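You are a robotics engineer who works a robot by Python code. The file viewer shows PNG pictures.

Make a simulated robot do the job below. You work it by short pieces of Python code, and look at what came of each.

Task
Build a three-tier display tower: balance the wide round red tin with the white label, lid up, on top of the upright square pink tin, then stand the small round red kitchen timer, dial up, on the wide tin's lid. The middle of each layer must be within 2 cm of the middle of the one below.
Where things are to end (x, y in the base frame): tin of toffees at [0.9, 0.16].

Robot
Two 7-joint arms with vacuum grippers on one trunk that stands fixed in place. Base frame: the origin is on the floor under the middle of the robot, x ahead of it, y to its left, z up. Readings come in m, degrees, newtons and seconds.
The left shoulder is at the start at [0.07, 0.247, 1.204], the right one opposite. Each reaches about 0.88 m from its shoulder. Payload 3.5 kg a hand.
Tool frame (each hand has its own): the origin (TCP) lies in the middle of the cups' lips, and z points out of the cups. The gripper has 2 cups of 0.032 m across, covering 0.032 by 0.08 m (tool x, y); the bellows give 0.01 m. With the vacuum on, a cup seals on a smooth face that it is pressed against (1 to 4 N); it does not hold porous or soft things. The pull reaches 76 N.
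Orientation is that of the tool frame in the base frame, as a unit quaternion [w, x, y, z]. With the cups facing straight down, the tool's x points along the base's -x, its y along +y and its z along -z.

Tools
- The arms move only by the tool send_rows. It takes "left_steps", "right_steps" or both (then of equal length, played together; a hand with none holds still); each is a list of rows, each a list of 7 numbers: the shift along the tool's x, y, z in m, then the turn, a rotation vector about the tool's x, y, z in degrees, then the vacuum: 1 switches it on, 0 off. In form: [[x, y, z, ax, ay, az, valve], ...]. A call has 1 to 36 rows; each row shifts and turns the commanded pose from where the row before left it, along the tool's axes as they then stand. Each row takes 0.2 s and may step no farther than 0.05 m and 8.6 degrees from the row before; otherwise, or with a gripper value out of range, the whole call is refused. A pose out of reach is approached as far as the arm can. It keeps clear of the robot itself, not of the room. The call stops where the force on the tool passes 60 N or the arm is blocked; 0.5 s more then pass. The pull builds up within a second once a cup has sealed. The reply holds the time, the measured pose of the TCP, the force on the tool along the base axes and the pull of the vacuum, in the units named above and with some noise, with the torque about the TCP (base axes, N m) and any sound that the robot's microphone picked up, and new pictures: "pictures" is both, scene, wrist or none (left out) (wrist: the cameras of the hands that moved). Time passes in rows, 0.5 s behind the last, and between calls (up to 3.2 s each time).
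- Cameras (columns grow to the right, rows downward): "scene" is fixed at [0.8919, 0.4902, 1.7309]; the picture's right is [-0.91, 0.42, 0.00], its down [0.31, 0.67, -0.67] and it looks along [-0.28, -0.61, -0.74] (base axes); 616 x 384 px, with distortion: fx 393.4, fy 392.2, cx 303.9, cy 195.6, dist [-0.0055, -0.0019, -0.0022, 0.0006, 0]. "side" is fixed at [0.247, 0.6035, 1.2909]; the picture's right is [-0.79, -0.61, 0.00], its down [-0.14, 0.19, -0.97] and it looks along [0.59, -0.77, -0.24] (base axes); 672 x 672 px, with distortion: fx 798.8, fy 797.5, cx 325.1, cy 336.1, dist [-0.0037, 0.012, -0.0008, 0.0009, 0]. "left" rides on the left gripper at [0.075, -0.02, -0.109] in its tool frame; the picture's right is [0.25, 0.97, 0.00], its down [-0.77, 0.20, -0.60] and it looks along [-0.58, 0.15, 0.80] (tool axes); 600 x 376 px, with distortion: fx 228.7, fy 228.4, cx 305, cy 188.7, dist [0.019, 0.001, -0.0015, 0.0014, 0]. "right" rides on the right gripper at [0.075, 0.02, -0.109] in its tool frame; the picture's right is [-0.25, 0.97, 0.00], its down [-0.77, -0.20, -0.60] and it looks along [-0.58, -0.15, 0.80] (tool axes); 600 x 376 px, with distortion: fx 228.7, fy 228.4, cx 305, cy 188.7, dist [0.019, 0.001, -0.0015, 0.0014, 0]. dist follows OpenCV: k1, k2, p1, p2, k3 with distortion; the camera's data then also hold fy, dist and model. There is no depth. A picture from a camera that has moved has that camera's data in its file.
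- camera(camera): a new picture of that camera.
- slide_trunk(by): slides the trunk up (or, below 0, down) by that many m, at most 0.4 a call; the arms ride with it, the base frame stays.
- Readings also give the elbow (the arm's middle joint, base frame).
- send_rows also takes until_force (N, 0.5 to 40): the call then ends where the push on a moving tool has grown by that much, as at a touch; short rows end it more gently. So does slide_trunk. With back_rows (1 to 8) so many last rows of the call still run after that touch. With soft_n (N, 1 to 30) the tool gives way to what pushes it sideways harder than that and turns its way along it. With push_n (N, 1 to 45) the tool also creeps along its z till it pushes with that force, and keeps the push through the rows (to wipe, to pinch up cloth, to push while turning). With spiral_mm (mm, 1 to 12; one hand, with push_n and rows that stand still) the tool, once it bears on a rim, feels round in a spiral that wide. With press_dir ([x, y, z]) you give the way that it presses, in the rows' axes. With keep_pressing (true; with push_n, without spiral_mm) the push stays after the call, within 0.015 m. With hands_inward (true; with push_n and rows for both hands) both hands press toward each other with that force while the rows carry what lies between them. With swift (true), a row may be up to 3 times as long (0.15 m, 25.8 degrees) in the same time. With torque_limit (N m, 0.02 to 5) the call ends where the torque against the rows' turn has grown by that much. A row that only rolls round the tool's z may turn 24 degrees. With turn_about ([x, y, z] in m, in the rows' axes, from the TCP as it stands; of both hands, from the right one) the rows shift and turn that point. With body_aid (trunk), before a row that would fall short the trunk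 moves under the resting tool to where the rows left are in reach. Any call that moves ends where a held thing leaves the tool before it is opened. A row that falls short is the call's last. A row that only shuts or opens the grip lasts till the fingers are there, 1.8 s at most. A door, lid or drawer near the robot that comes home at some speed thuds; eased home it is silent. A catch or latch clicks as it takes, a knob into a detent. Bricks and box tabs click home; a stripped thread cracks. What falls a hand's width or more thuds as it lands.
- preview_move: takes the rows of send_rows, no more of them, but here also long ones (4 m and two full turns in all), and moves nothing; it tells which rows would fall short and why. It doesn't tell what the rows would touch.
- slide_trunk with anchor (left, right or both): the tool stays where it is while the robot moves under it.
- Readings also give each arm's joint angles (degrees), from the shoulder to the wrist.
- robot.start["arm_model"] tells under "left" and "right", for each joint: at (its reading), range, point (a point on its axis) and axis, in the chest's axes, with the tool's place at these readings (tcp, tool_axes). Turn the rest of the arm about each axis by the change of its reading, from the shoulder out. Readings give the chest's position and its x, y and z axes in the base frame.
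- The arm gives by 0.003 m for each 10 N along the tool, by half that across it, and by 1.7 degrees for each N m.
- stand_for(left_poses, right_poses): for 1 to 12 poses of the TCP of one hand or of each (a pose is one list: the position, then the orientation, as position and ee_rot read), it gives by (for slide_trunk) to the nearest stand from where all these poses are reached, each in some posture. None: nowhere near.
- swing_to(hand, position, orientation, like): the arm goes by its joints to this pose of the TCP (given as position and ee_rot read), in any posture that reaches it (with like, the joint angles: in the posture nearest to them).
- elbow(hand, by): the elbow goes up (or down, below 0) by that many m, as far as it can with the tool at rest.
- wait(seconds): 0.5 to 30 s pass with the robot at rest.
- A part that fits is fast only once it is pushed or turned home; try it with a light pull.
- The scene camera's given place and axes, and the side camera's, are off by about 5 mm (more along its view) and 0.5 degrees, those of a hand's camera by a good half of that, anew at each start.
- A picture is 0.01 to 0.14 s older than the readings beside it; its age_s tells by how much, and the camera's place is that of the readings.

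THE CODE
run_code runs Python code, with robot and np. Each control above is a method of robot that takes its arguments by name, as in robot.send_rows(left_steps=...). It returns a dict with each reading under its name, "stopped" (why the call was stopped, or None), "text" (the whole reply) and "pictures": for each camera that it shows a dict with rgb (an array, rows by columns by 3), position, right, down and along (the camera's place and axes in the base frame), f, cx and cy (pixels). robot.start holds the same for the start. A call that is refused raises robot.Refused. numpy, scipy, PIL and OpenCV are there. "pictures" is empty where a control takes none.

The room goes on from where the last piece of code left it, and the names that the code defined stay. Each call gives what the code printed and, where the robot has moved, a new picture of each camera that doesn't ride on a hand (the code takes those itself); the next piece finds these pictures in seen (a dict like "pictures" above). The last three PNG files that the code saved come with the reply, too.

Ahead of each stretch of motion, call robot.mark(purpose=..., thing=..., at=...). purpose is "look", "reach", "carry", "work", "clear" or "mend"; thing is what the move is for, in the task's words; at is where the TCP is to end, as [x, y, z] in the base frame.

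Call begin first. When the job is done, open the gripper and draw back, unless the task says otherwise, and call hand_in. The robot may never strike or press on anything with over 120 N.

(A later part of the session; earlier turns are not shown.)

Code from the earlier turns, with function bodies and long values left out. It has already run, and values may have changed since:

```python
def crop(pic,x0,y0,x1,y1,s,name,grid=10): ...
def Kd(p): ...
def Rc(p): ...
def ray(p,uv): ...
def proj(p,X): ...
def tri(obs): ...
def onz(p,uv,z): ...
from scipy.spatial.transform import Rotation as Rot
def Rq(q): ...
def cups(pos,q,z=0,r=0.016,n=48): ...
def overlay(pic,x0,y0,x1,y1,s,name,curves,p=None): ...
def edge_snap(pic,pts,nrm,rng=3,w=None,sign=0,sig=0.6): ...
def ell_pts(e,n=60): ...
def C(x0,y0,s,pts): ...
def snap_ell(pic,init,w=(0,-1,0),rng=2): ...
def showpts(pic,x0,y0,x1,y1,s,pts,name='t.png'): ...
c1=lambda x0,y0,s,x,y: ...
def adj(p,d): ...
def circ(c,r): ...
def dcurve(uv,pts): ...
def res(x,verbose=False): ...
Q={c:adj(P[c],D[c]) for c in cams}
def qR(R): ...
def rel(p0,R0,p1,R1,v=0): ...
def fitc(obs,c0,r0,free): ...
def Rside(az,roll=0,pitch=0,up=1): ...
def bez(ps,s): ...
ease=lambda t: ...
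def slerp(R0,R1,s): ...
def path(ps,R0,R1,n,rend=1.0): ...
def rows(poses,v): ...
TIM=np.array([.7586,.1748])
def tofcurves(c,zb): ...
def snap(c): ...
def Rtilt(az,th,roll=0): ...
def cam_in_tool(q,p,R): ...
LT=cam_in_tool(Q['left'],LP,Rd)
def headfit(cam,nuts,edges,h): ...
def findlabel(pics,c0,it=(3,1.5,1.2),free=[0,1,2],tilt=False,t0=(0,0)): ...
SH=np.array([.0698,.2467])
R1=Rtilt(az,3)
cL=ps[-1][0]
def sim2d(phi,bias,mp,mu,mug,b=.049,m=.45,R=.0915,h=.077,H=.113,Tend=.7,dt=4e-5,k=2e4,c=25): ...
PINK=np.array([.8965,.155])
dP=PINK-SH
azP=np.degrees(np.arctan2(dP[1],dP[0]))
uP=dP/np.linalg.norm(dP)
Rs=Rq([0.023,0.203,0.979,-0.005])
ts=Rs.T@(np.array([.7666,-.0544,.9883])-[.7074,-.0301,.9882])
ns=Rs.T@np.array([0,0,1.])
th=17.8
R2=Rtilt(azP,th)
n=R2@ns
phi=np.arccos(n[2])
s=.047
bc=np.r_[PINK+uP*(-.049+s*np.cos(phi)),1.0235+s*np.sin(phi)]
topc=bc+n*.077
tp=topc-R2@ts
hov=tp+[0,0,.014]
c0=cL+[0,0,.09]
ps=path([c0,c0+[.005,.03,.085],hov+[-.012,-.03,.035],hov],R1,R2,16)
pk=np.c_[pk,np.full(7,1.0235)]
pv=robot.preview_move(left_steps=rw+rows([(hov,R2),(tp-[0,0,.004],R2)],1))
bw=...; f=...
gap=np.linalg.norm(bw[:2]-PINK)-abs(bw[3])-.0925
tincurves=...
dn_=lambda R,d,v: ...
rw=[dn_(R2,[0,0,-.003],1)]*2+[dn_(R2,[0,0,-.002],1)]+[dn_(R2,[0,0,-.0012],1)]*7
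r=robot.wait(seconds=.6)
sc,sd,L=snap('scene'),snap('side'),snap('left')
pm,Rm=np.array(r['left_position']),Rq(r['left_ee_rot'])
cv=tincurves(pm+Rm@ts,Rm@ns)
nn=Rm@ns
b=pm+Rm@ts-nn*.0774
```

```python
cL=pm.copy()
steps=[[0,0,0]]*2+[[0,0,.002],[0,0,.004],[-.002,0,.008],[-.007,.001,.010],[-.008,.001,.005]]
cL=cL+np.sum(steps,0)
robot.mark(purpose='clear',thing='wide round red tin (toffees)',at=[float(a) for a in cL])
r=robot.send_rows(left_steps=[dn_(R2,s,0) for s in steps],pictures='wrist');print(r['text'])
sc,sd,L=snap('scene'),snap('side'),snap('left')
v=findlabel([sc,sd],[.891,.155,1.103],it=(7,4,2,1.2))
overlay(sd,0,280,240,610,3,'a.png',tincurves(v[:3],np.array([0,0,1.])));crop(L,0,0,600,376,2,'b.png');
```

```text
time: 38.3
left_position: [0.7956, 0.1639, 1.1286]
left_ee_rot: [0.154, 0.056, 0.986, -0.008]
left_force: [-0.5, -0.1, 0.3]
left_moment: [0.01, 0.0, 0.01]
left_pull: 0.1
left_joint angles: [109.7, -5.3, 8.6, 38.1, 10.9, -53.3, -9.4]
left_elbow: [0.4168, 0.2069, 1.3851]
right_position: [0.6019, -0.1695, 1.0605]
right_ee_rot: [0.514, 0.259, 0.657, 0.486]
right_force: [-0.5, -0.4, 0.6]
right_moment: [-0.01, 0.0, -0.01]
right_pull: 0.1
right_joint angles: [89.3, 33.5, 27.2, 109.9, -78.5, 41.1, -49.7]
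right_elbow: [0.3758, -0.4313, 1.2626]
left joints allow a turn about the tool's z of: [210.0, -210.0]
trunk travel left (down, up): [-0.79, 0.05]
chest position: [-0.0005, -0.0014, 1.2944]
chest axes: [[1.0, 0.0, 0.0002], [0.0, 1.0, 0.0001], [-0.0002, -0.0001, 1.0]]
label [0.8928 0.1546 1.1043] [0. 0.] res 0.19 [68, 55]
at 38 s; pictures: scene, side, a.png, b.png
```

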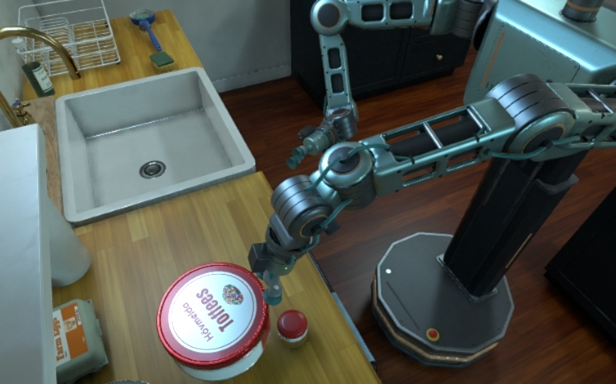

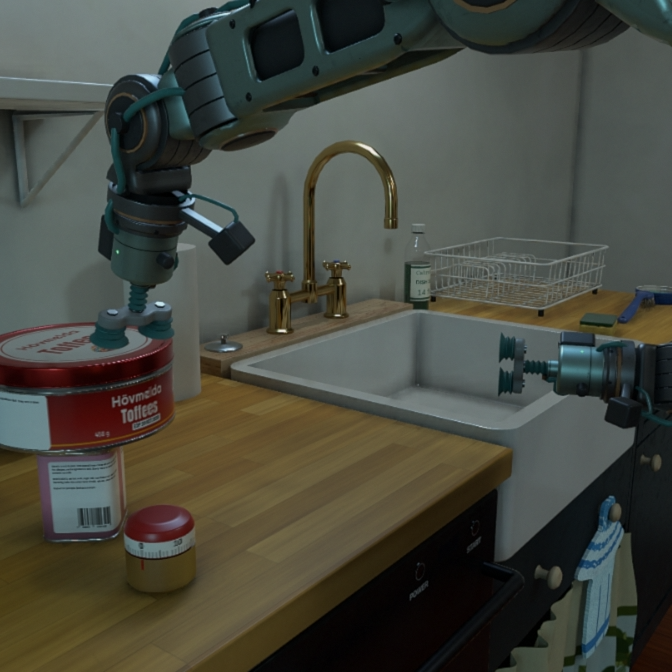

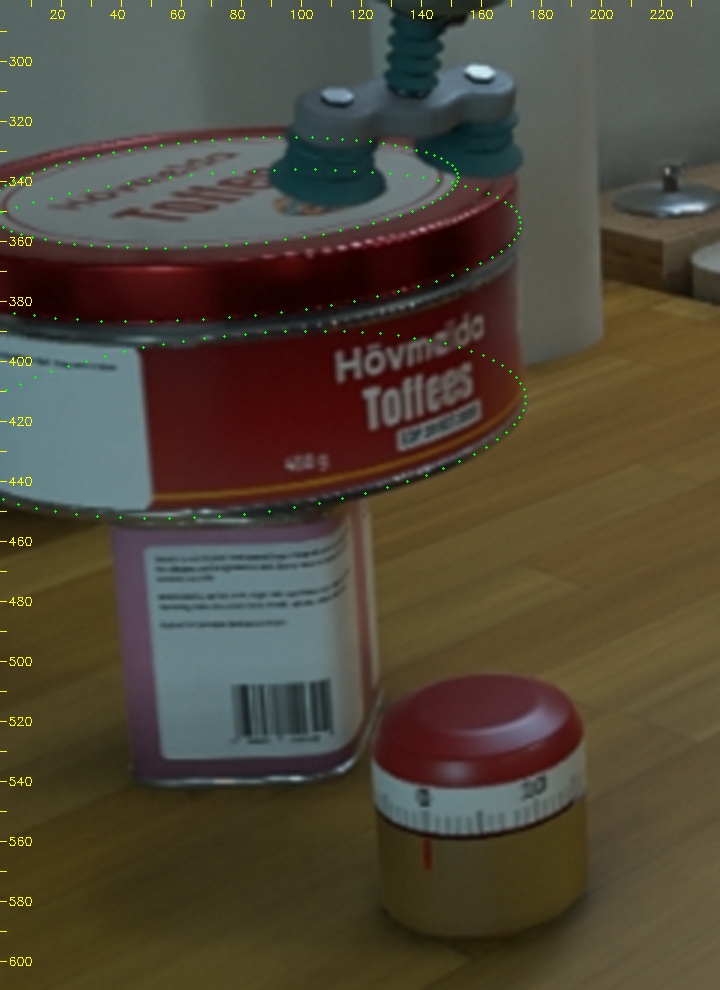

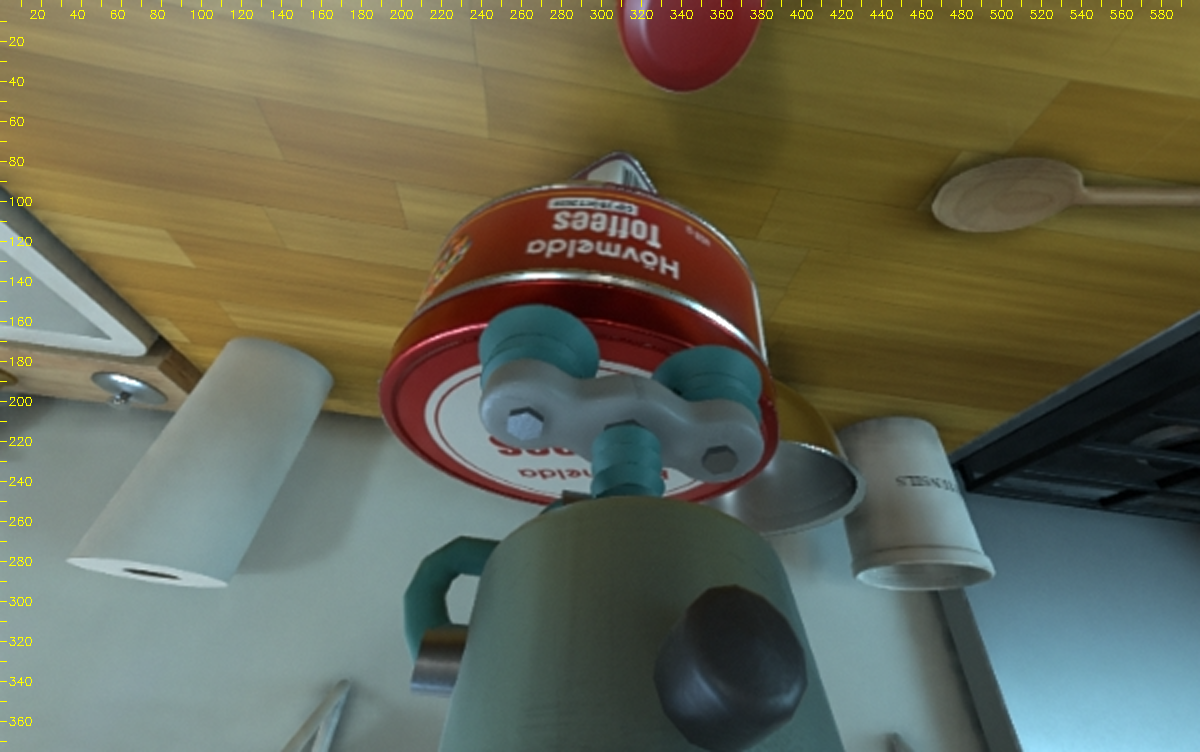

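```python
TOP=v[:3].copy()
dT=TIM-SH;azT=np.degrees(np.arctan2(dT[1],dT[0]));uT=dT/np.linalg.norm(dT)
R3=Rtilt(azT,0,-90);print(R3)
gt=np.r_[TIM,.9714]+R3[:,1]*.024;hov=gt+[0,0,.014]
cL=np.array(r['left_position'])
N=17
ps=[(bez([cL,[.735,.174,1.15],[.722,.178,1.13],hov+[0,0,.06],hov],ease(i/N)),slerp(R2,R3,np.interp(i,[0,1,2,12,13,14],[0,.03,.09,.91,.97,1]))) for i in range(N+1)]
for p,R in ps:
    q=np.vstack(cups(p,qR(R),r=.017));print(np.round(p,3),np.max(np.c_[q[:,2]-1.106,np.linalg.norm(q[:,:2]-TOP[:2],axis=1)-.093],1).min().round(3))
rw=rows(ps,0);pv=robot.preview_move(left_steps=rw+rows([(hov,R3),(gt-[0,0,.008],R3)],0));print(pv['text'])
if 'every row' in pv['text']:
    robot.mark(purpose='reach',thing='small round red kitchen timer',at=[float(a) for a in gt])
    r=robot.send_rows(left_steps=rw,pictures='wrist');print(r['text']);print(hov,qR(R3))
    sc,sd,L=snap('scene'),snap('side'),snap('left')
    pm,Rm=np.array(r['left_position']),Rq(r['left_ee_rot'])
    cv=[circ([*TIM,.9714],.0193)[::4],circ([*TIM,.9601],.031)[::4],circ([*TIM,.9444],.031)[::4]]+cups(pm,r['left_ee_rot'])
    overlay(L,180,70,420,260,5,'a.png',cv);overlay(sd,100,420,260,610,5,'b.png',cv)
```

```text
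[[-0.10382035 -0.99459607  0.        ]
 [-0.99459607  0.10382035  0.        ]
 [ 0.          0.         -1.        ]]
[0.796 0.164 1.129] 0.019
[0.793 0.164 1.129] 0.02
[0.787 0.165 1.132] 0.023
[0.778 0.167 1.134] 0.027
[0.767 0.169 1.136] 0.03
[0.757 0.171 1.135] 0.031
[0.748 0.173 1.131] 0.029
[0.74  0.174 1.124] 0.028
[0.735 0.175 1.112] 0.03
[0.733 0.176 1.097] 0.031
[0.732 0.177 1.078] 0.031
[0.732 0.177 1.058] 0.029
[0.733 0.177 1.039] 0.028
[0.734 0.177 1.021] 0.027
[0.734 0.177 1.006] 0.026
[0.735 0.177 0.995] 0.026
[0.735 0.177 0.988] 0.026
[0.735 0.177 0.985] 0.026
rows 17 max step 0.0198 7.52
rows 1 max step 0.022 0.0
every row is in reach
time: 42.0
left_position: [0.7332, 0.1751, 0.9819]
left_ee_rot: [0.001, -0.668, 0.744, -0.001]
left_force: [0.3, 0.2, 0.1]
left_moment: [0.0, -0.01, 0.05]
left_pull: 0.0
left_joint angles: [89.7, -7.6, 13.8, 20.1, 35.5, -65.3, 58.5]
left_elbow: [0.4237, 0.1893, 1.2615]
right_position: [0.6015, -0.1679, 1.0607]
right_ee_rot: [0.514, 0.26, 0.658, 0.486]
right_force: [0.2, 0.5, 0.2]
right_moment: [0.01, 0.01, 0.0]
right_pull: 0.0
right_joint angles: [89.3, 33.5, 27.2, 109.9, -78.5, 41.1, -49.7]
right_elbow: [0.3758, -0.4313, 1.2626]
left joints allow a turn about the tool's z of: [290.0, -110.0]
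trunk travel left (down, up): [-0.79, 0.05]
chest position: [0.0004, -0.0006, 1.2941]
chest axes: [[1.0, 0.0, -0.0002], [0.0, 1.0, 0.0002], [0.0002, -0.0002, 1.0]]
[0.73472969 0.17729169 0.9854    ] [0.0, -0.6693951187019916, 0.7429065722269164, 0.0]
at 42 s; pictures: scene, side, a.png, b.png
```

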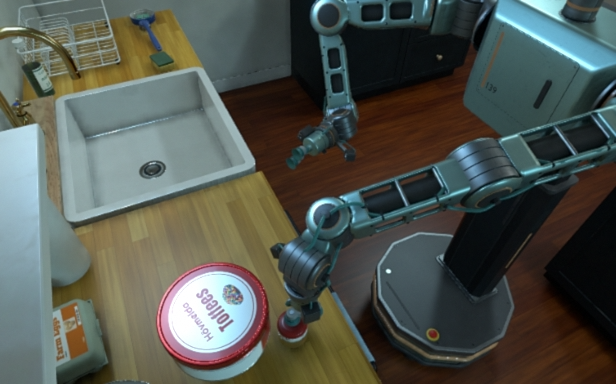

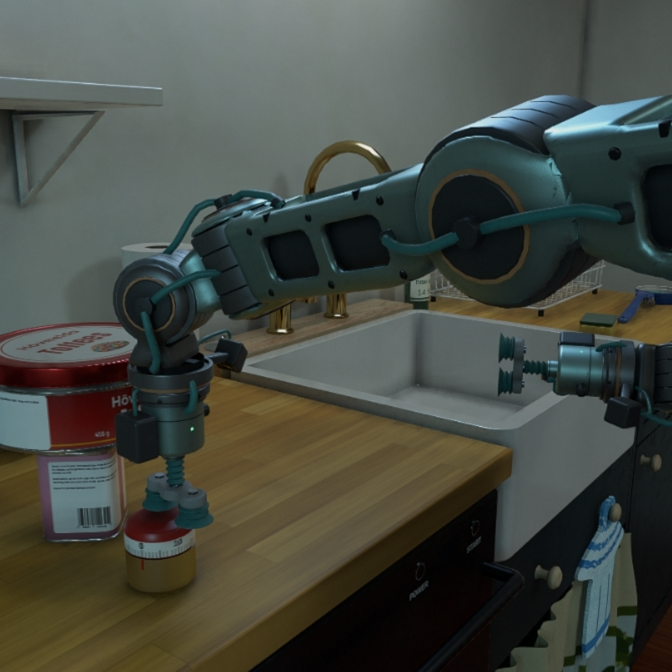

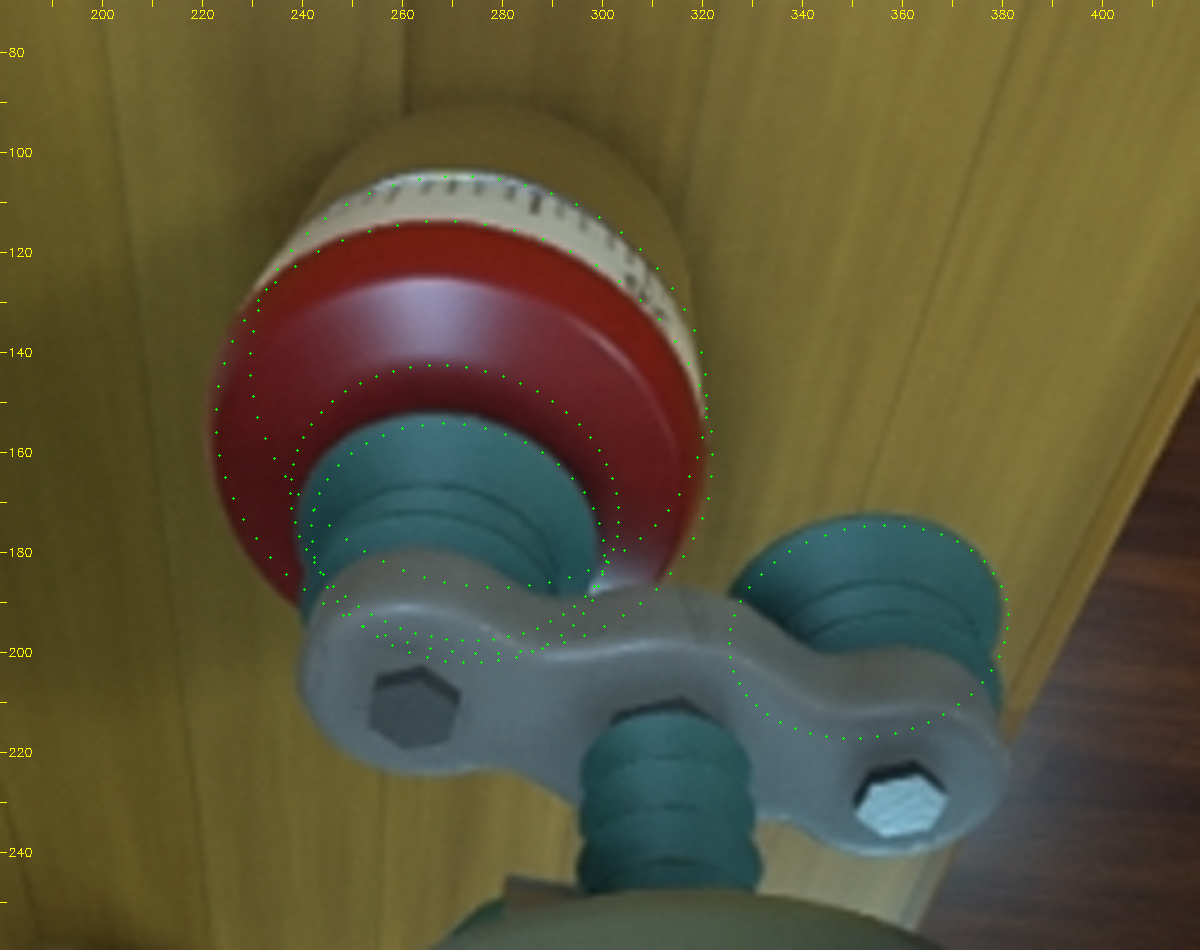

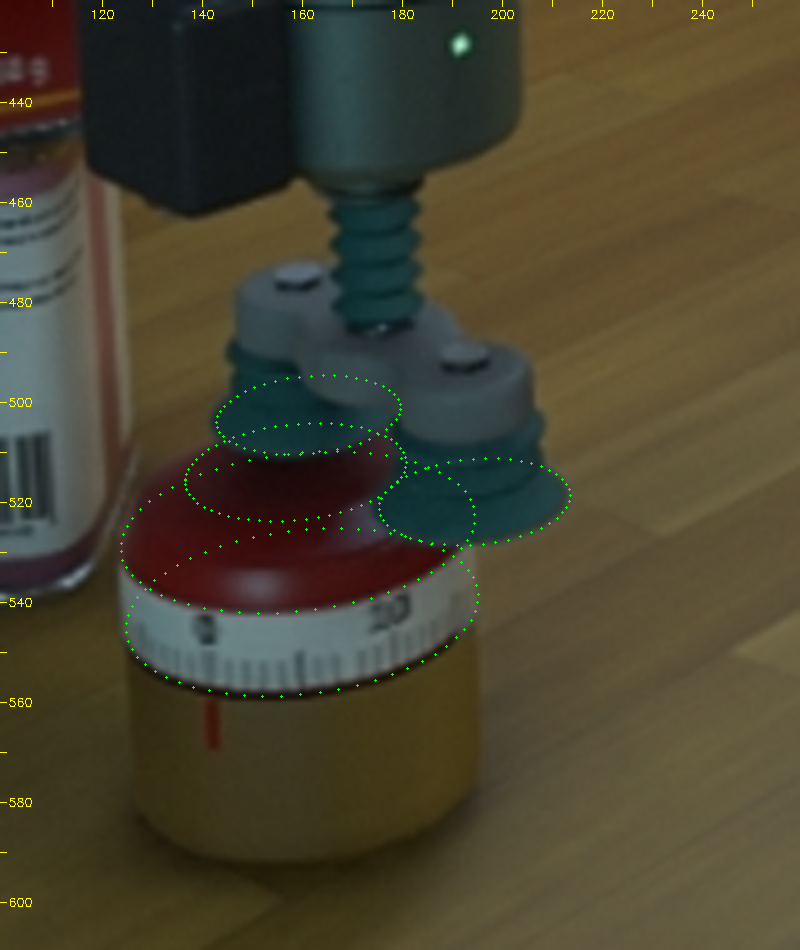

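```python
e=C(180,70,5,[(207,430),(222,352),(262,283),(340,236),(430,220),(530,235),(620,285),(680,358),(706,440),(697,520),(250,550)])
ft,f=fitc([(LT,e)],[0,-.024,.0218],.031,[0,1]);print(ft,f,fitc([(LT,e)],[0,-.024,.0218],.031,[0,1,2])[0])
d1=R3@np.r_[ft[0],ft[1]+.024,0];d2=gt-pm;print(d1,d2)
dxy=(d1[:2]+d2[:2])/2
assert np.linalg.norm(dxy)<.005
steps=[[*(dxy*.6),-.004],[*(dxy*.4),-.003],[0,0,-.002],[0,0,-.0015],[0,0,-.001],[0,0,-.001],[0,0,-.001],[0,0,0],[0,0,0]]
r=robot.send_rows(left_steps=[dn_(R3,s,1) for s in steps],pictures='wrist');print(r['text'])
cL=pm+np.sum(steps,0)
sd,L=snap('side'),snap('left')
crop(L,180,70,420,260,5,'a.png');crop(sd,100,420,260,610,5,'b.png');
```

```text
[-0.0033 -0.0246  0.0218  0.031 ] [-0.4  0.4 -0.5 -0.   0.1 -0.2 -0.3 -0.2 -0.4 -0.8 -1.5] [-0.0027 -0.0244  0.02    0.031 ]
[0.00093936 0.00321987 0.        ] [ 0.00152969  0.00219169 -0.0105    ]
time: 43.9
left_position: [0.7392, 0.1792, 0.9712]
left_ee_rot: [0.011, -0.668, 0.744, -0.011]
left_force: [-0.6, 1.0, 4.3]
left_mean force: [-0.29, 0.67, 4.52]
left_moment: [-0.1, -0.84, -0.02]
left_pull: 38.0
left_joint angles: [88.3, -7.1, 14.1, 18.9, 34.0, -63.6, 59.0]
left_elbow: [0.4216, 0.1945, 1.2539]
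right_position: [0.6001, -0.1683, 1.0603]
right_ee_rot: [0.514, 0.259, 0.657, 0.486]
right_force: [-0.2, 0.1, -0.2]
right_mean force: [0.12, 0.12, -0.02]
right_moment: [0.01, 0.0, -0.02]
right_pull: 0.1
right_joint angles: [89.3, 33.5, 27.2, 109.9, -78.5, 41.1, -49.7]
right_elbow: [0.3758, -0.4313, 1.2626]
left joints allow a turn about the tool's z of: [290.0, -110.0]
trunk travel left (down, up): [-0.79, 0.05]
chest position: [-0.0004, -0.0009, 1.295]
chest axes: [[1.0, 0.0, 0.0005], [0.0, 1.0, 0.0001], [-0.0005, -0.0001, 1.0]]
at 44 s; pictures: scene, side, a.png, b.png
```

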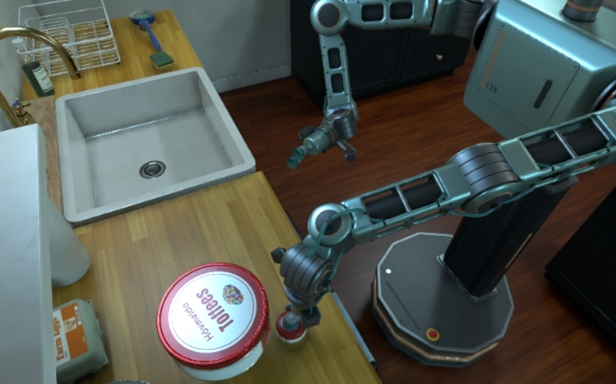

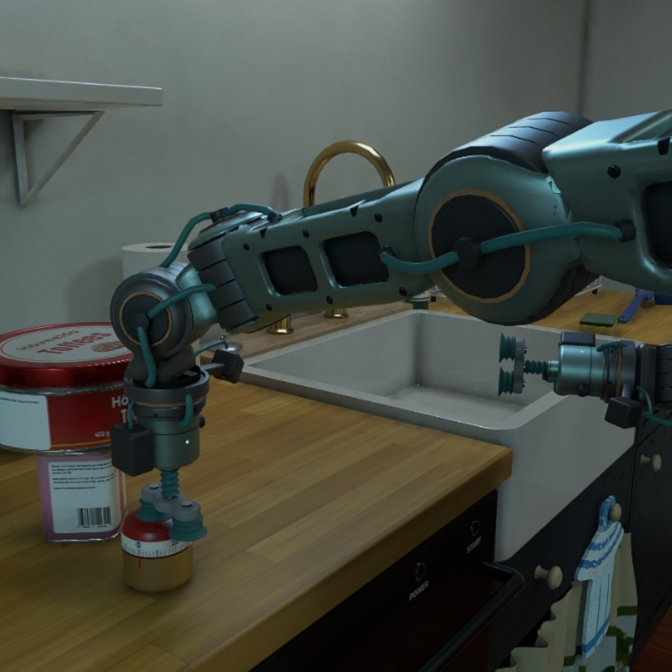

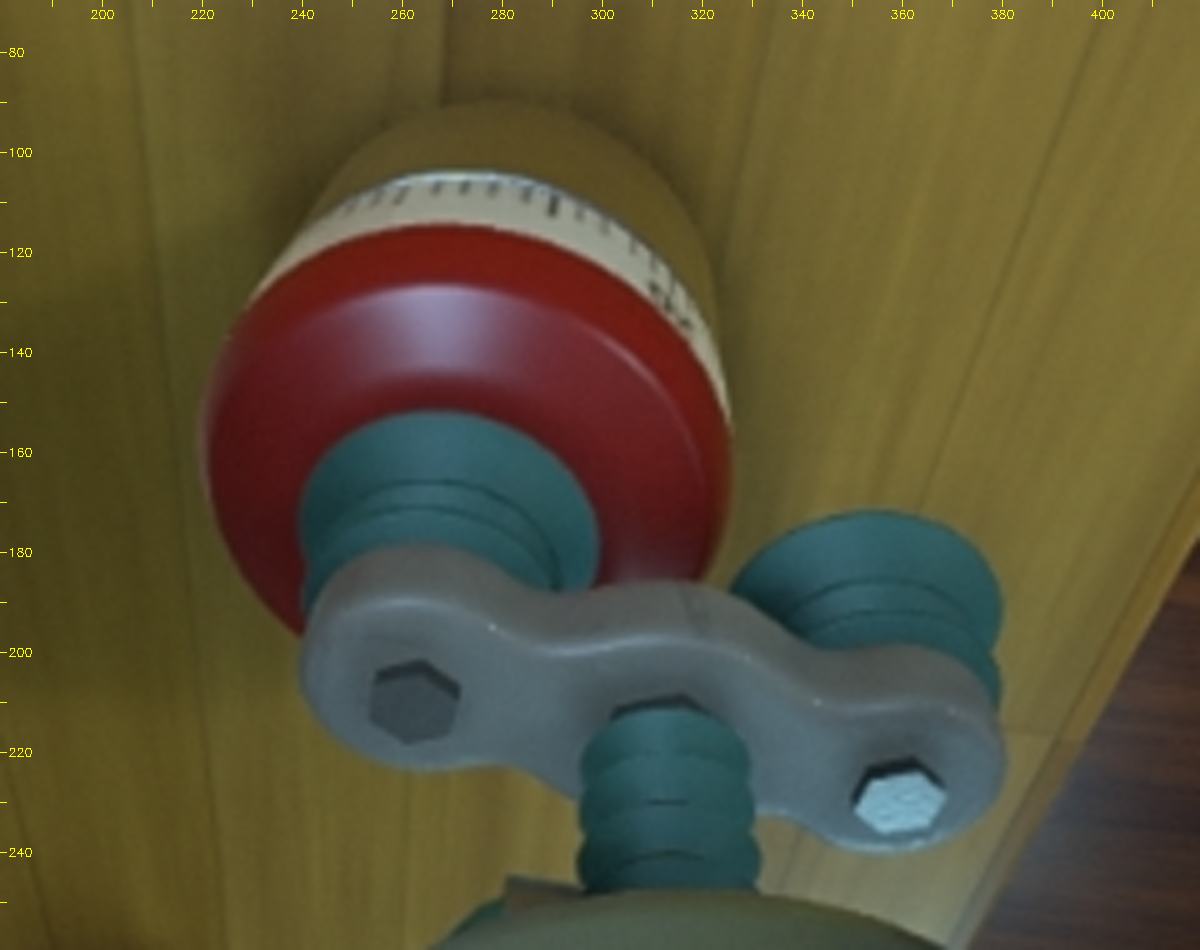

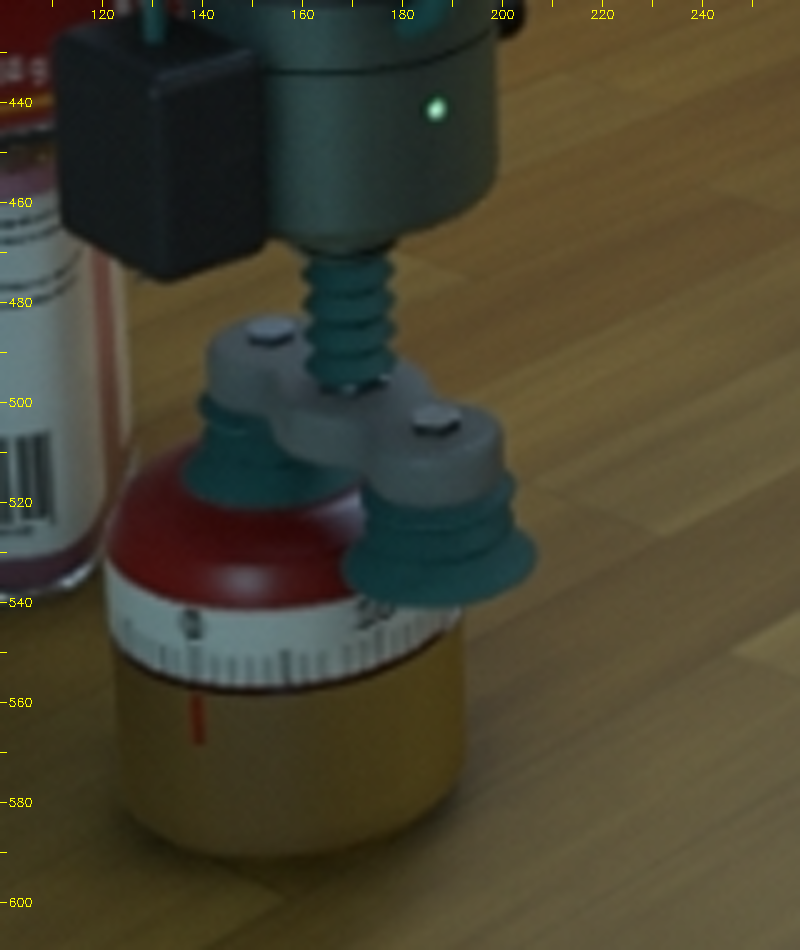

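```python
pm,Rm=np.array(r['left_position']),Rq(r['left_ee_rot'])
e=C(180,70,5,[(197,440),(214,360),(262,285),(345,240),(445,223),(550,240),(640,292),(705,370),(734,450),(720,555),(250,580)])
ft,f=fitc([(LT,e)],[0,-.024,.0112],.031,[0,1]);print(ft,f)
es=C(100,420,5,[(105,545),(150,593),(245,608),(330,598)])
tw=pm+Rm@ft[:3];print(tw, dcurve(proj(sd,circ([tw[0],tw[1],.9601],.031)),es).round(1))
# timer in commanded frame
tb=R3.T@(np.r_[tw[:2]-cL[:2],-.0608]);print(tb)
dQ=TOP[:2]-SH;azQ=np.degrees(np.arctan2(dQ[1],dQ[0]));uQ=dQ/np.linalg.norm(dQ)
th=26;R4=Rtilt(azQ,th,-90);ph=np.radians(th)
bc=np.r_[TOP[:2]+uQ*(-.0305+.030*np.cos(ph)),TOP[2]+.030*np.sin(ph)]
tp=bc-R4@tb;hov=tp+[0,0,.012];print(tp)
w0=cL-R3[:,2]*.19;w1=hov-R4[:,2]*.19
N=24;ps=[]
for i in range(N+1):
    s=ease(i/N);R=slerp(R3,R4,ease(np.clip((s-.42)/.58,0,1)))
    w=bez([w0,w0+[-.012,.001,.04],w0+[-.06,.006,.06],w0+[-.03,.003,.26],w0+[-.02,0,.26],w1+[-.005,0,.045],w1],s)
    ps.append((w+R[:,2]*.19,R))
body=np.vstack([circ(tb+[0,0,-z],.031)[::6] for z in np.linspace(0,.055,8)])
for p,R in ps:
    q=body@R.T+p;print(np.round(p,3),np.linalg.norm(p-R[:,2]*.19-np.r_[SH,1.294]).round(4),np.max(np.c_[q[:,2]-1.1043,np.linalg.norm(q[:,:2]-TOP[:2],axis=1)-.093],1).min().round(3))
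rw=rows(ps,1);pv=robot.preview_move(left_steps=rw+rows([(hov,R4),(tp-[0,0,.003],R4)],1));print(pv['text'])
```

```text
[ 0.0006 -0.0228  0.0112  0.031 ] [-0.3  0.3 -0.6  0.1  0.  -0.3 -0.   0.2 -0.4 -0.9 -1. ]
[0.7621408  0.17613803 0.96071268] [-0.6 -0.4 -0.4 -0.5]
[-0.00121774 -0.0277297   0.0608    ]
[0.83792016 0.15953942 1.15998797]
[0.734 0.178 0.968] 0.6818 0.009
[0.734 0.178 0.97 ] 0.6812 0.009
[0.733 0.178 0.973] 0.6793 0.01
[0.731 0.178 0.978] 0.676 0.012
[0.727 0.178 0.986] 0.6712 0.016
[0.722 0.179 0.996] 0.6649 0.021
[0.717 0.179 1.009] 0.6575 0.026
[0.712 0.18  1.027] 0.65 0.031
[0.707 0.18  1.048] 0.6432 0.036
[0.704 0.181 1.073] 0.6385 0.039
[0.703 0.18  1.101] 0.6367 0.04
[0.704 0.18  1.128] 0.6381 0.039
[0.711 0.179 1.153] 0.6426 0.03
[0.725 0.177 1.173] 0.6491 0.014
[0.742 0.174 1.189] 0.6567 0.028
[0.761 0.171 1.198] 0.6643 0.034
[0.78  0.168 1.203] 0.6713 0.039
[0.797 0.166 1.203] 0.6774 0.04
[0.811 0.163 1.2  ] 0.6823 0.038
[0.823 0.162 1.195] 0.6861 0.034
[0.83  0.161 1.189] 0.6887 0.028
[0.835 0.16  1.183] 0.6903 0.022
[0.837 0.16  1.177] 0.6911 0.017
[0.838 0.16  1.173] 0.6914 0.013
[0.838 0.16  1.172] 0.6915 0.012
rows 24 max step 0.0273 3.85
rows 1 max step 0.015 0.0
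every row is in reach
at 44 s; pictures: scene, side
```

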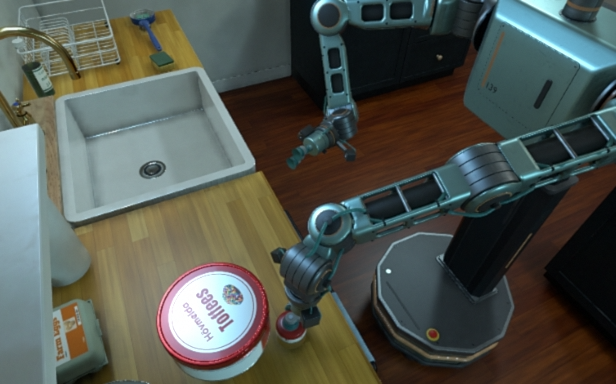

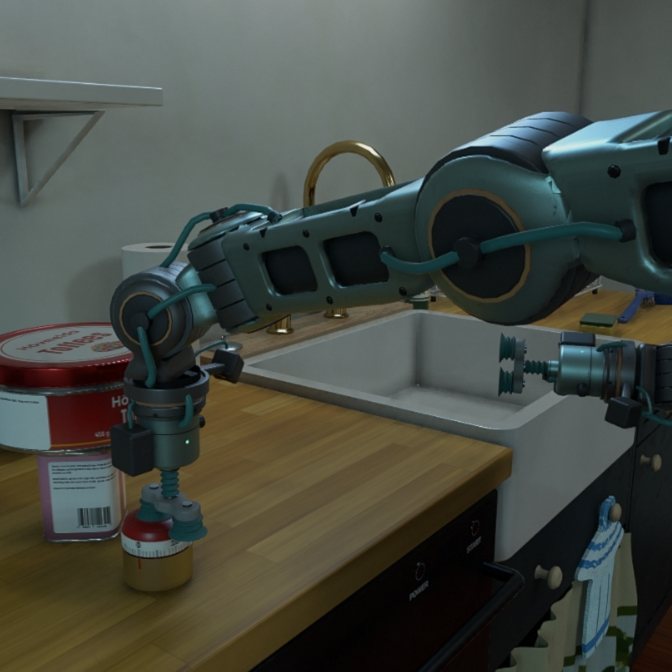

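```python
tp=tp-np.r_[uQ,0]*.0025;hov=tp+[0,0,.012];w1=hov-R4[:,2]*.19
N=22;ps=[]
for i in range(N+1):
    s=ease(i/N);R=slerp(R3,R4,ease(np.clip((s-.48)/.52,0,1)))
    w=bez([w0,w0+[-.012,.001,.04],w0+[-.06,.006,.06],w0+[-.03,.003,.27],w0+[-.025,0,.27],w1+[-.005,0,.045],w1],s)
    ps.append((w+R[:,2]*.19,R))
print([float(np.max(np.c_[(q:=body@R.T+p)[:,2]-1.1043,np.linalg.norm(q[:,:2]-TOP[:2],axis=1)-.093],1).min().round(3)) for p,R in ps])
rw=rows(ps,1);pv=robot.preview_move(left_steps=rw);print(pv['text'])
if 'every row' in pv['text']:
    ntl=Rm.T@np.array([0,0,1.])
    robot.mark(purpose='carry',thing='small round red kitchen timer',at=[float(a) for a in tp])
    r=robot.send_rows(left_steps=rw,pictures='wrist');print(r['text']);print(hov)
    sc,sd,L=snap('scene'),snap('side'),snap('left')
    pm,Rm=np.array(r['left_position']),Rq(r['left_ee_rot'])
    def timcurves(c,n):
        ax=np.cross([0,0,1],n);Rt=Rot.from_rotvec(ax/(np.linalg.norm(ax)+1e-12)*np.arccos(n[2])).as_matrix()
        return [circ([0,0,z],rr)[::5]@Rt.T+c for z,rr in((0,.031),(-.0157,.031),(-.0492,.0305))]
    cv=timcurves(pm+Rm@ft[:3],Rm@ntl);lo=cv[2][np.argmin(cv[2][:,2])];print('lowest',lo,'settled centre',lo[:2]+uQ*.0305,'bottom c',cv[2][:-1].mean(0),np.degrees(np.arccos((Rm@ntl)[2])))
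    cv+=[circ(TOP,.0729)[::4]]
    overlay(sd,0,200,200,400,5,'a.png',cv);overlay(sc,140,230,300,384,6,'b.png',cv);overlay(L,60,0,460,300,3,'c.png',cv)
```

```text
[0.009, 0.009, 0.01, 0.013, 0.018, 0.023, 0.029, 0.034, 0.039, 0.041, 0.04, 0.037, 0.024, 0.034, 0.039, 0.042, 0.041, 0.037, 0.031, 0.024, 0.018, 0.013, 0.012]
rows 22 max step 0.0309 4.57
every row is in reach
time: 50.1
left_position: [0.8402, 0.163, 1.1719]
left_ee_rot: [0.153, -0.65, 0.725, -0.167]
left_force: [0.0, -0.5, -2.5]
left_moment: [-0.11, -0.81, 0.02]
left_pull: 37.2
left_joint angles: [100.9, -6.8, 7.0, 15.9, 11.5, -58.2, 79.2]
left_elbow: [0.4269, 0.2027, 1.3432]
right_position: [0.601, -0.1676, 1.0592]
right_ee_rot: [0.514, 0.26, 0.658, 0.486]
right_force: [-0.2, -0.6, 0.5]
right_moment: [-0.01, -0.01, 0.03]
right_pull: 0.1
right_joint angles: [86.9, 33.6, 28.5, 108.3, -78.4, 40.2, -50.0]
right_elbow: [0.3732, -0.4331, 1.2611]
left joints allow a turn about the tool's z of: [280.0, -100.0]
trunk travel left (down, up): [-0.802, 0.038]
chest position: [0.0008, 0.0004, 1.3063]
chest axes: [[1.0, 0.0, -0.0003], [0.0, 1.0, 0.0], [0.0003, 0.0, 1.0]]
[0.83543566 0.15981738 1.17198797]
lowest [0.85808804 0.16131448 1.11450776] settled centre [0.88839894 0.15792338] bottom c [0.88561643 0.15760938 1.12710578] 24.407849072094947
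at 50 s; pictures: scene, side, a.png, b.png, c.png
```

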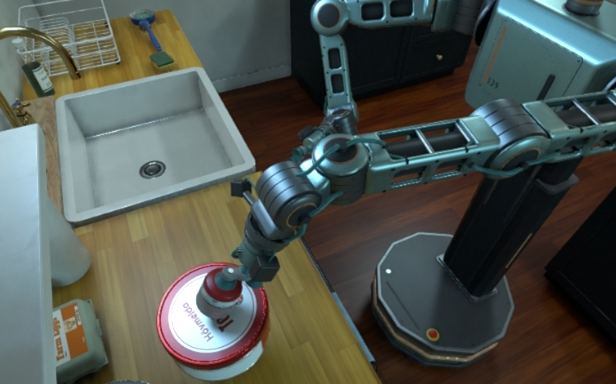

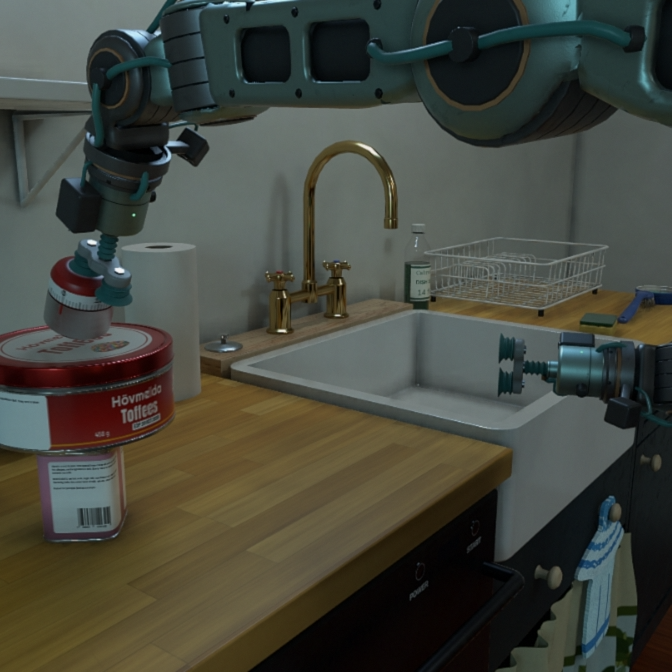

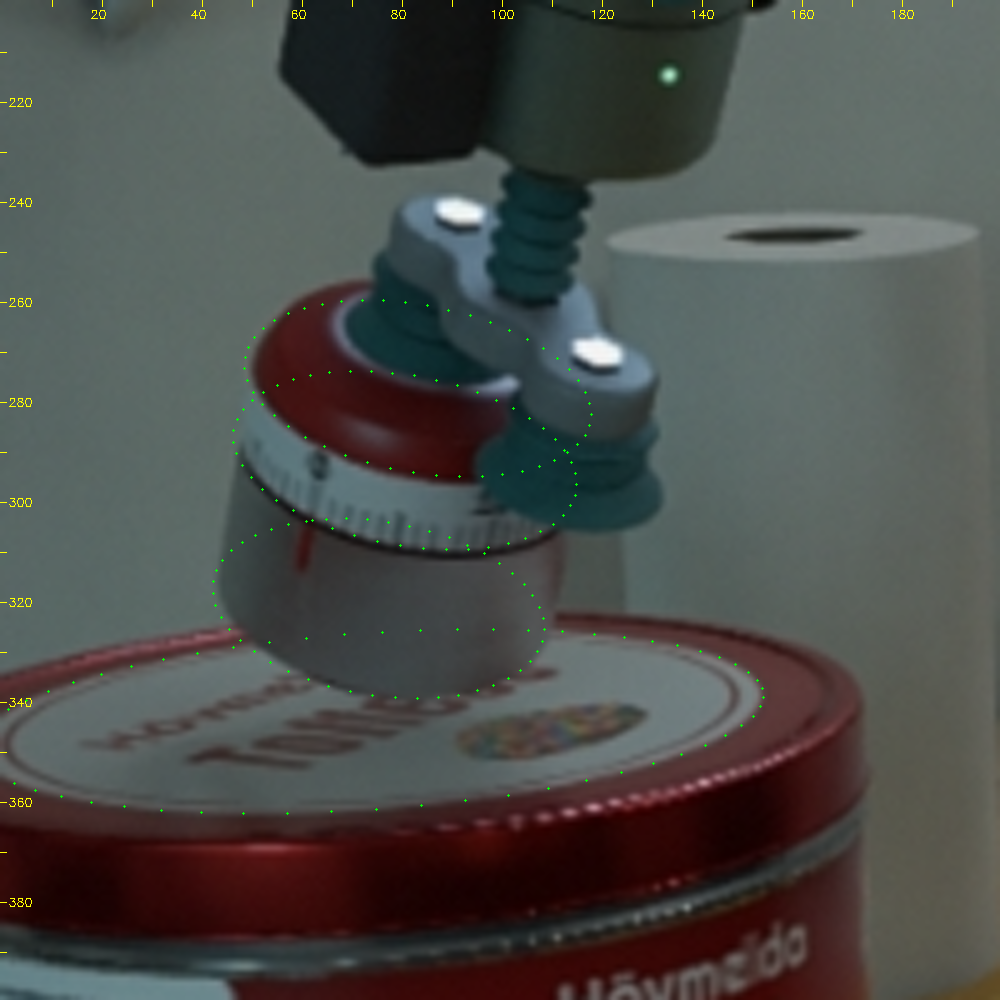

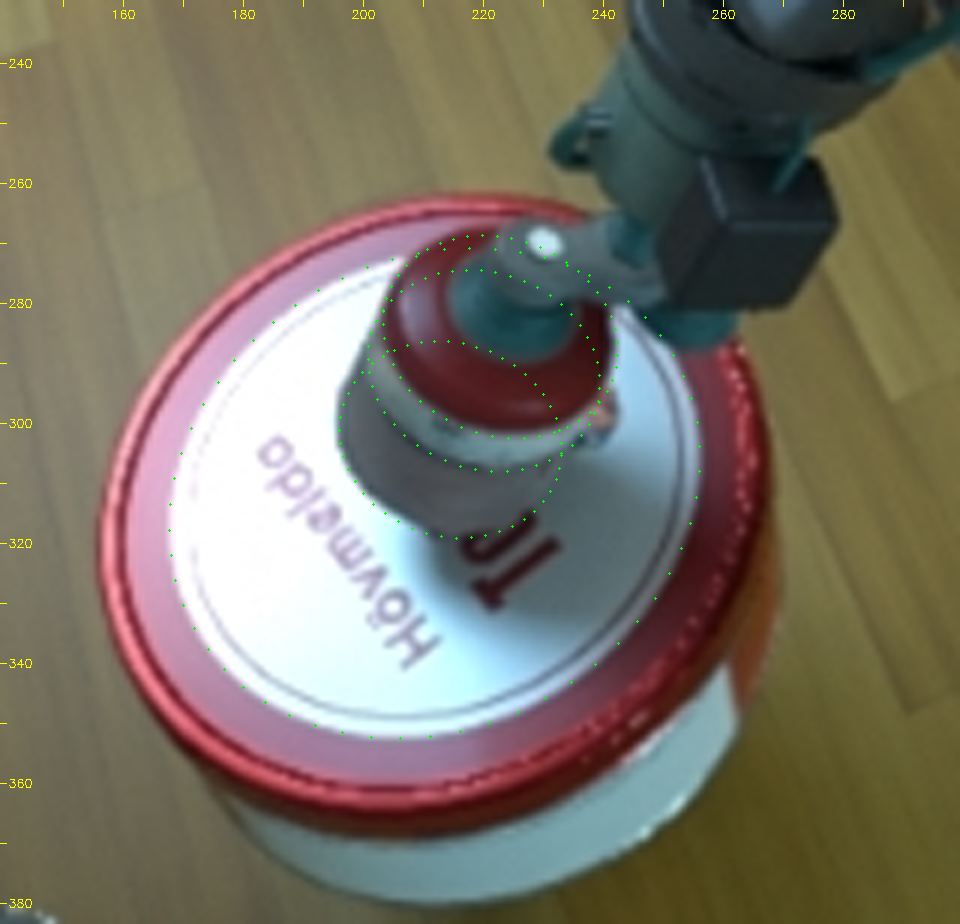

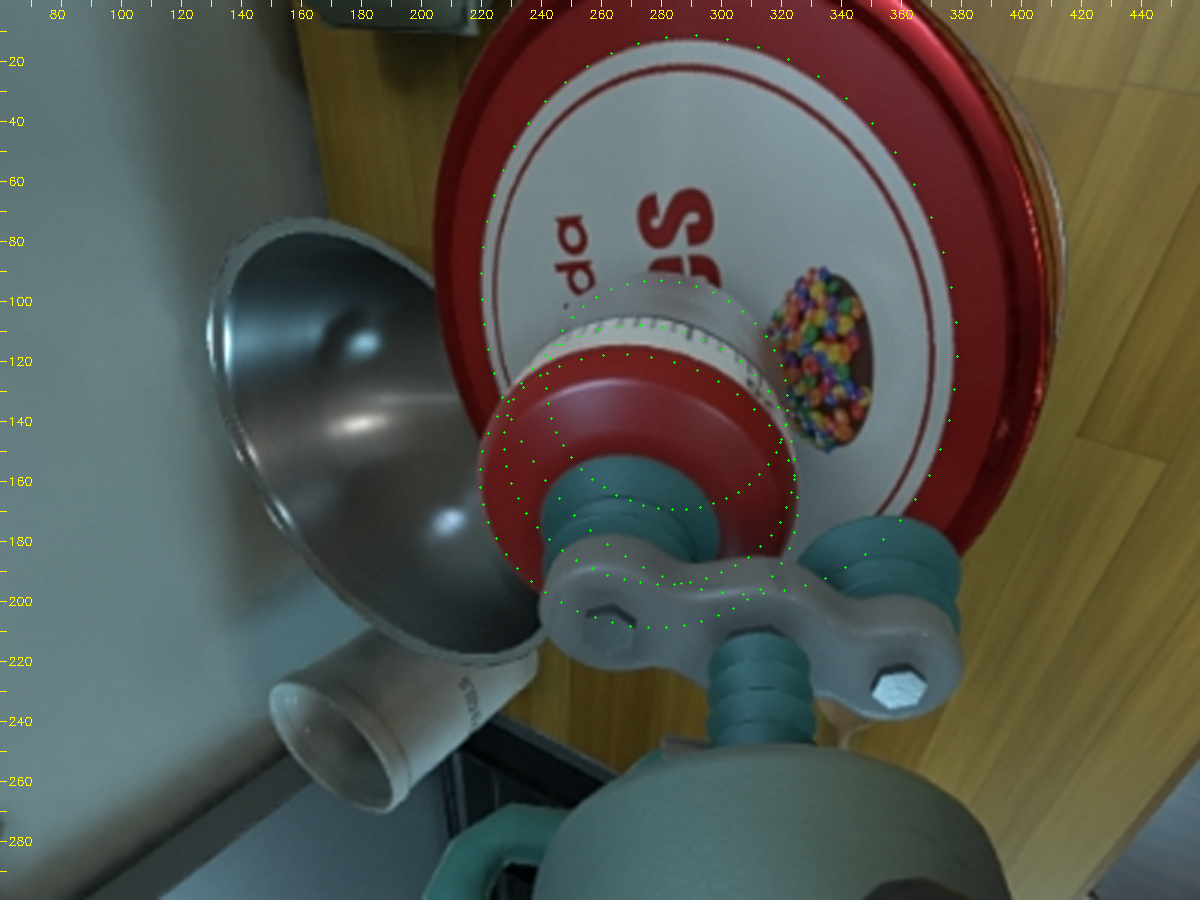

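```python
R5=Rtilt(azQ,27.3,-90);w2=w1+[-.0003,-.0022,-.0085]
ps=[(hov,R4)]+[((w1+(w2-w1)*s)+slerp(R4,R5,s)[:,2]*.19,slerp(R4,R5,s)) for s in(.35,.72,1)]
rw=rows(ps,1)+[dn_(R5,[0,0,-.0009],1)]*8
pv=robot.preview_move(left_steps=rw);print(pv['text'])
if 'every row' in pv['text']:
    r=robot.send_rows(left_steps=rw,until_force=1.5);print(r['text'])
    r=robot.wait(seconds=.5);print(r['left_position'],r['left_mean force'],r['left_moment'])
    sc,sd,L=snap('scene'),snap('side'),snap('left')
    pm,Rm=np.array(r['left_position']),Rq(r['left_ee_rot'])
    cv=timcurves(pm+Rm@ft[:3],Rm@ntl);lo=cv[2][np.argmin(cv[2][:,2])];print('lowest',lo,'settled centre',lo[:2]+uQ*.0305,'bottom c',cv[2][:-1].mean(0),np.degrees(np.arccos((Rm@ntl)[2])))
    cv+=[circ(TOP,.0729)[::4]]
    overlay(sd,0,200,200,400,5,'a.png',cv)
```

```text
rows 3 max step 0.0029 0.48
every row is in reach
time: 52.5
left_position: [0.8465, 0.1591, 1.1631]
left_ee_rot: [0.158, -0.648, 0.723, -0.179]
left_force: [-0.2, -0.2, -1.4]
left_moment: [-0.11, -0.82, 0.01]
left_pull: 38.4
left_joint angles: [96.1, -6.6, 2.2, 9.8, 2.8, -58.5, 87.5]
left_elbow: [0.4271, 0.2046, 1.3232]
right_position: [0.601, -0.1674, 1.0594]
right_ee_rot: [0.514, 0.259, 0.657, 0.486]
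right_force: [-0.6, 0.2, -0.6]
right_moment: [0.04, 0.02, 0.01]
right_pull: 0.0
right_joint angles: [85.4, 33.1, 28.6, 106.7, -78.9, 39.8, -49.9]
right_elbow: [0.3757, -0.4293, 1.2632]
left joints allow a turn about the tool's z of: [270.0, -90.0]
trunk travel left (down, up): [-0.802, 0.038]
chest position: [-0.0012, 0.0001, 1.3163]
chest axes: [[1.0, 0.0, -0.0003], [0.0, 1.0, 0.0], [0.0003, 0.0, 1.0]]
stopped in row 9 (left hand): the force on the tool changed by as much as was asked; the commanded pose now lies on the row's line, as far along as the tool got
[0.8464, 0.1592, 1.1633] [-0.2, -0.43, -1.91] [-0.09, -0.83, -0.01]
lowest [0.86566148 0.15683078 1.10637832] settled centre [0.89597237 0.15343968] bottom c [0.89287068 0.15321894 1.11967735] 25.852373735071254
at 53 s; pictures: scene, side, a.png
```

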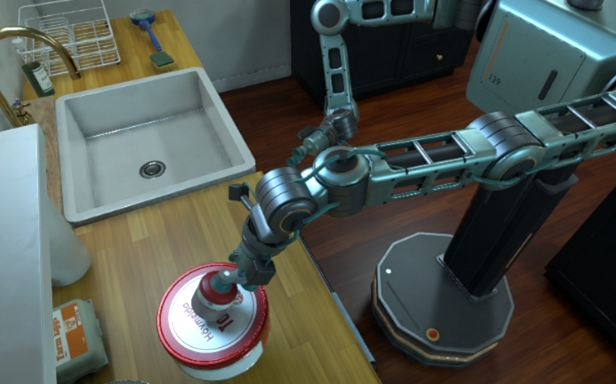

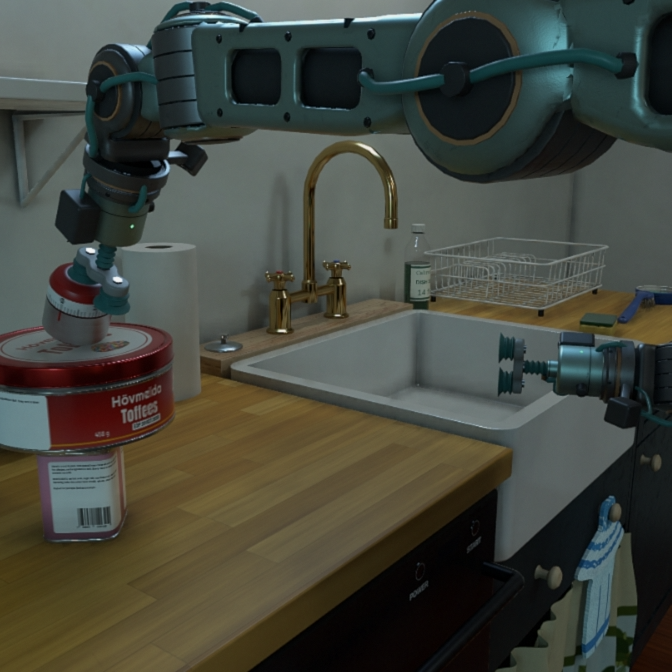

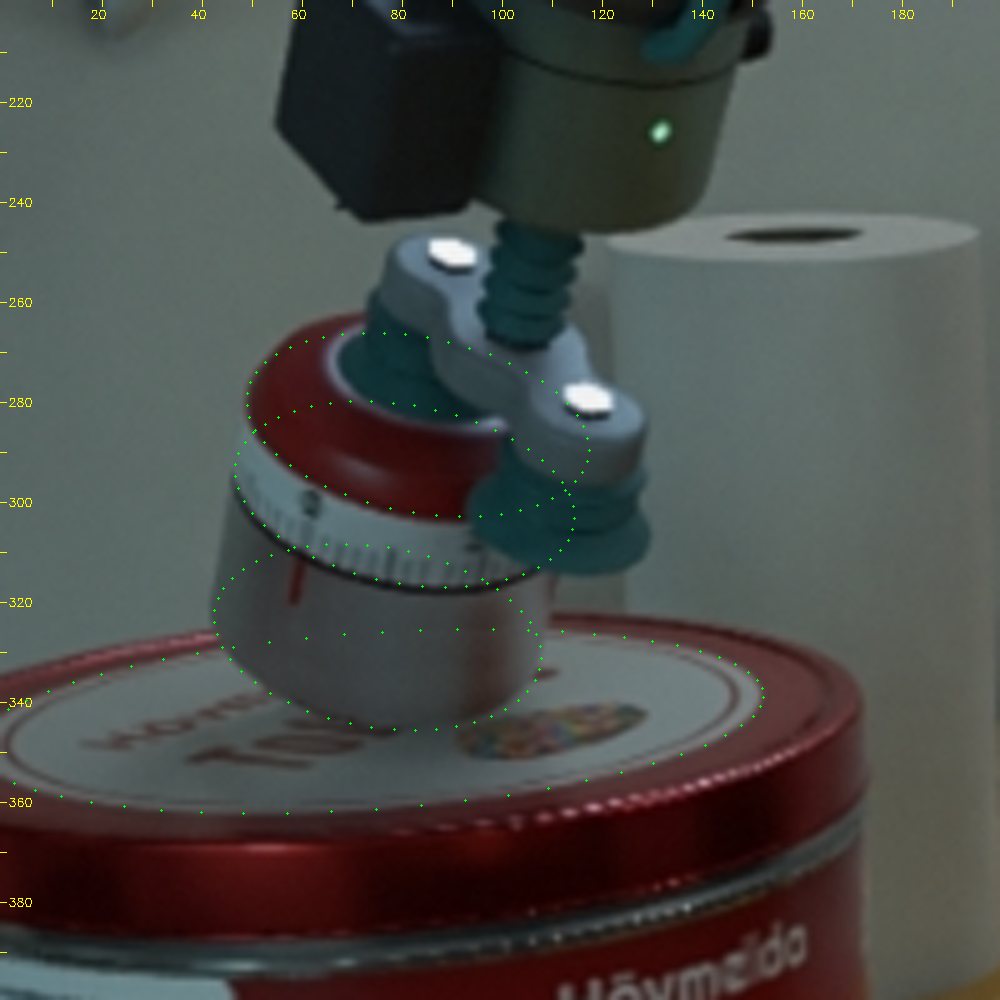

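```python
end=pm+np.r_[-uQ*.16,.11]
robot.mark(purpose='clear',thing='small round red kitchen timer',at=[float(a) for a in end])
r=robot.send_rows(left_steps=[[0]*7]*3,pictures='wrist');print(r['text'])
sc,sd,L=snap('scene'),snap('side'),snap('left')
overlay(sd,0,200,200,400,5,'a.png',[circ(TOP,.0729)[::4]]);crop(L,60,0,460,300,3,'c.png');
```

```text
time: 54.0
left_position: [0.8451, 0.1585, 1.1626]
left_ee_rot: [0.157, -0.649, 0.724, -0.175]
left_force: [-0.3, 0.5, 0.0]
left_mean force: [-0.11, 0.41, -0.46]
left_moment: [-0.03, 0.0, 0.02]
left_pull: 0.1
left_joint angles: [96.4, -7.3, 6.8, 10.0, 11.8, -58.4, 78.8]
left_elbow: [0.4264, 0.1976, 1.3243]
right_position: [0.6011, -0.1675, 1.0595]
right_ee_rot: [0.514, 0.26, 0.658, 0.486]
right_force: [-0.5, -0.6, -0.3]
right_mean force: [0.2, -0.32, -0.28]
right_moment: [0.03, 0.0, -0.01]
right_pull: 0.1
right_joint angles: [85.5, 33.1, 28.6, 106.8, -78.9, 39.8, -49.9]
right_elbow: [0.3751, -0.4319, 1.2631]
left joints allow a turn about the tool's z of: [270.0, -90.0]
trunk travel left (down, up): [-0.812, 0.028]
chest position: [0.0014, 0.0001, 1.3163]
chest axes: [[1.0, 0.0, -0.0003], [0.0, 1.0, -0.0001], [0.0003, 0.0001, 1.0]]
at 54 s; pictures: scene, side, a.png, c.png
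```

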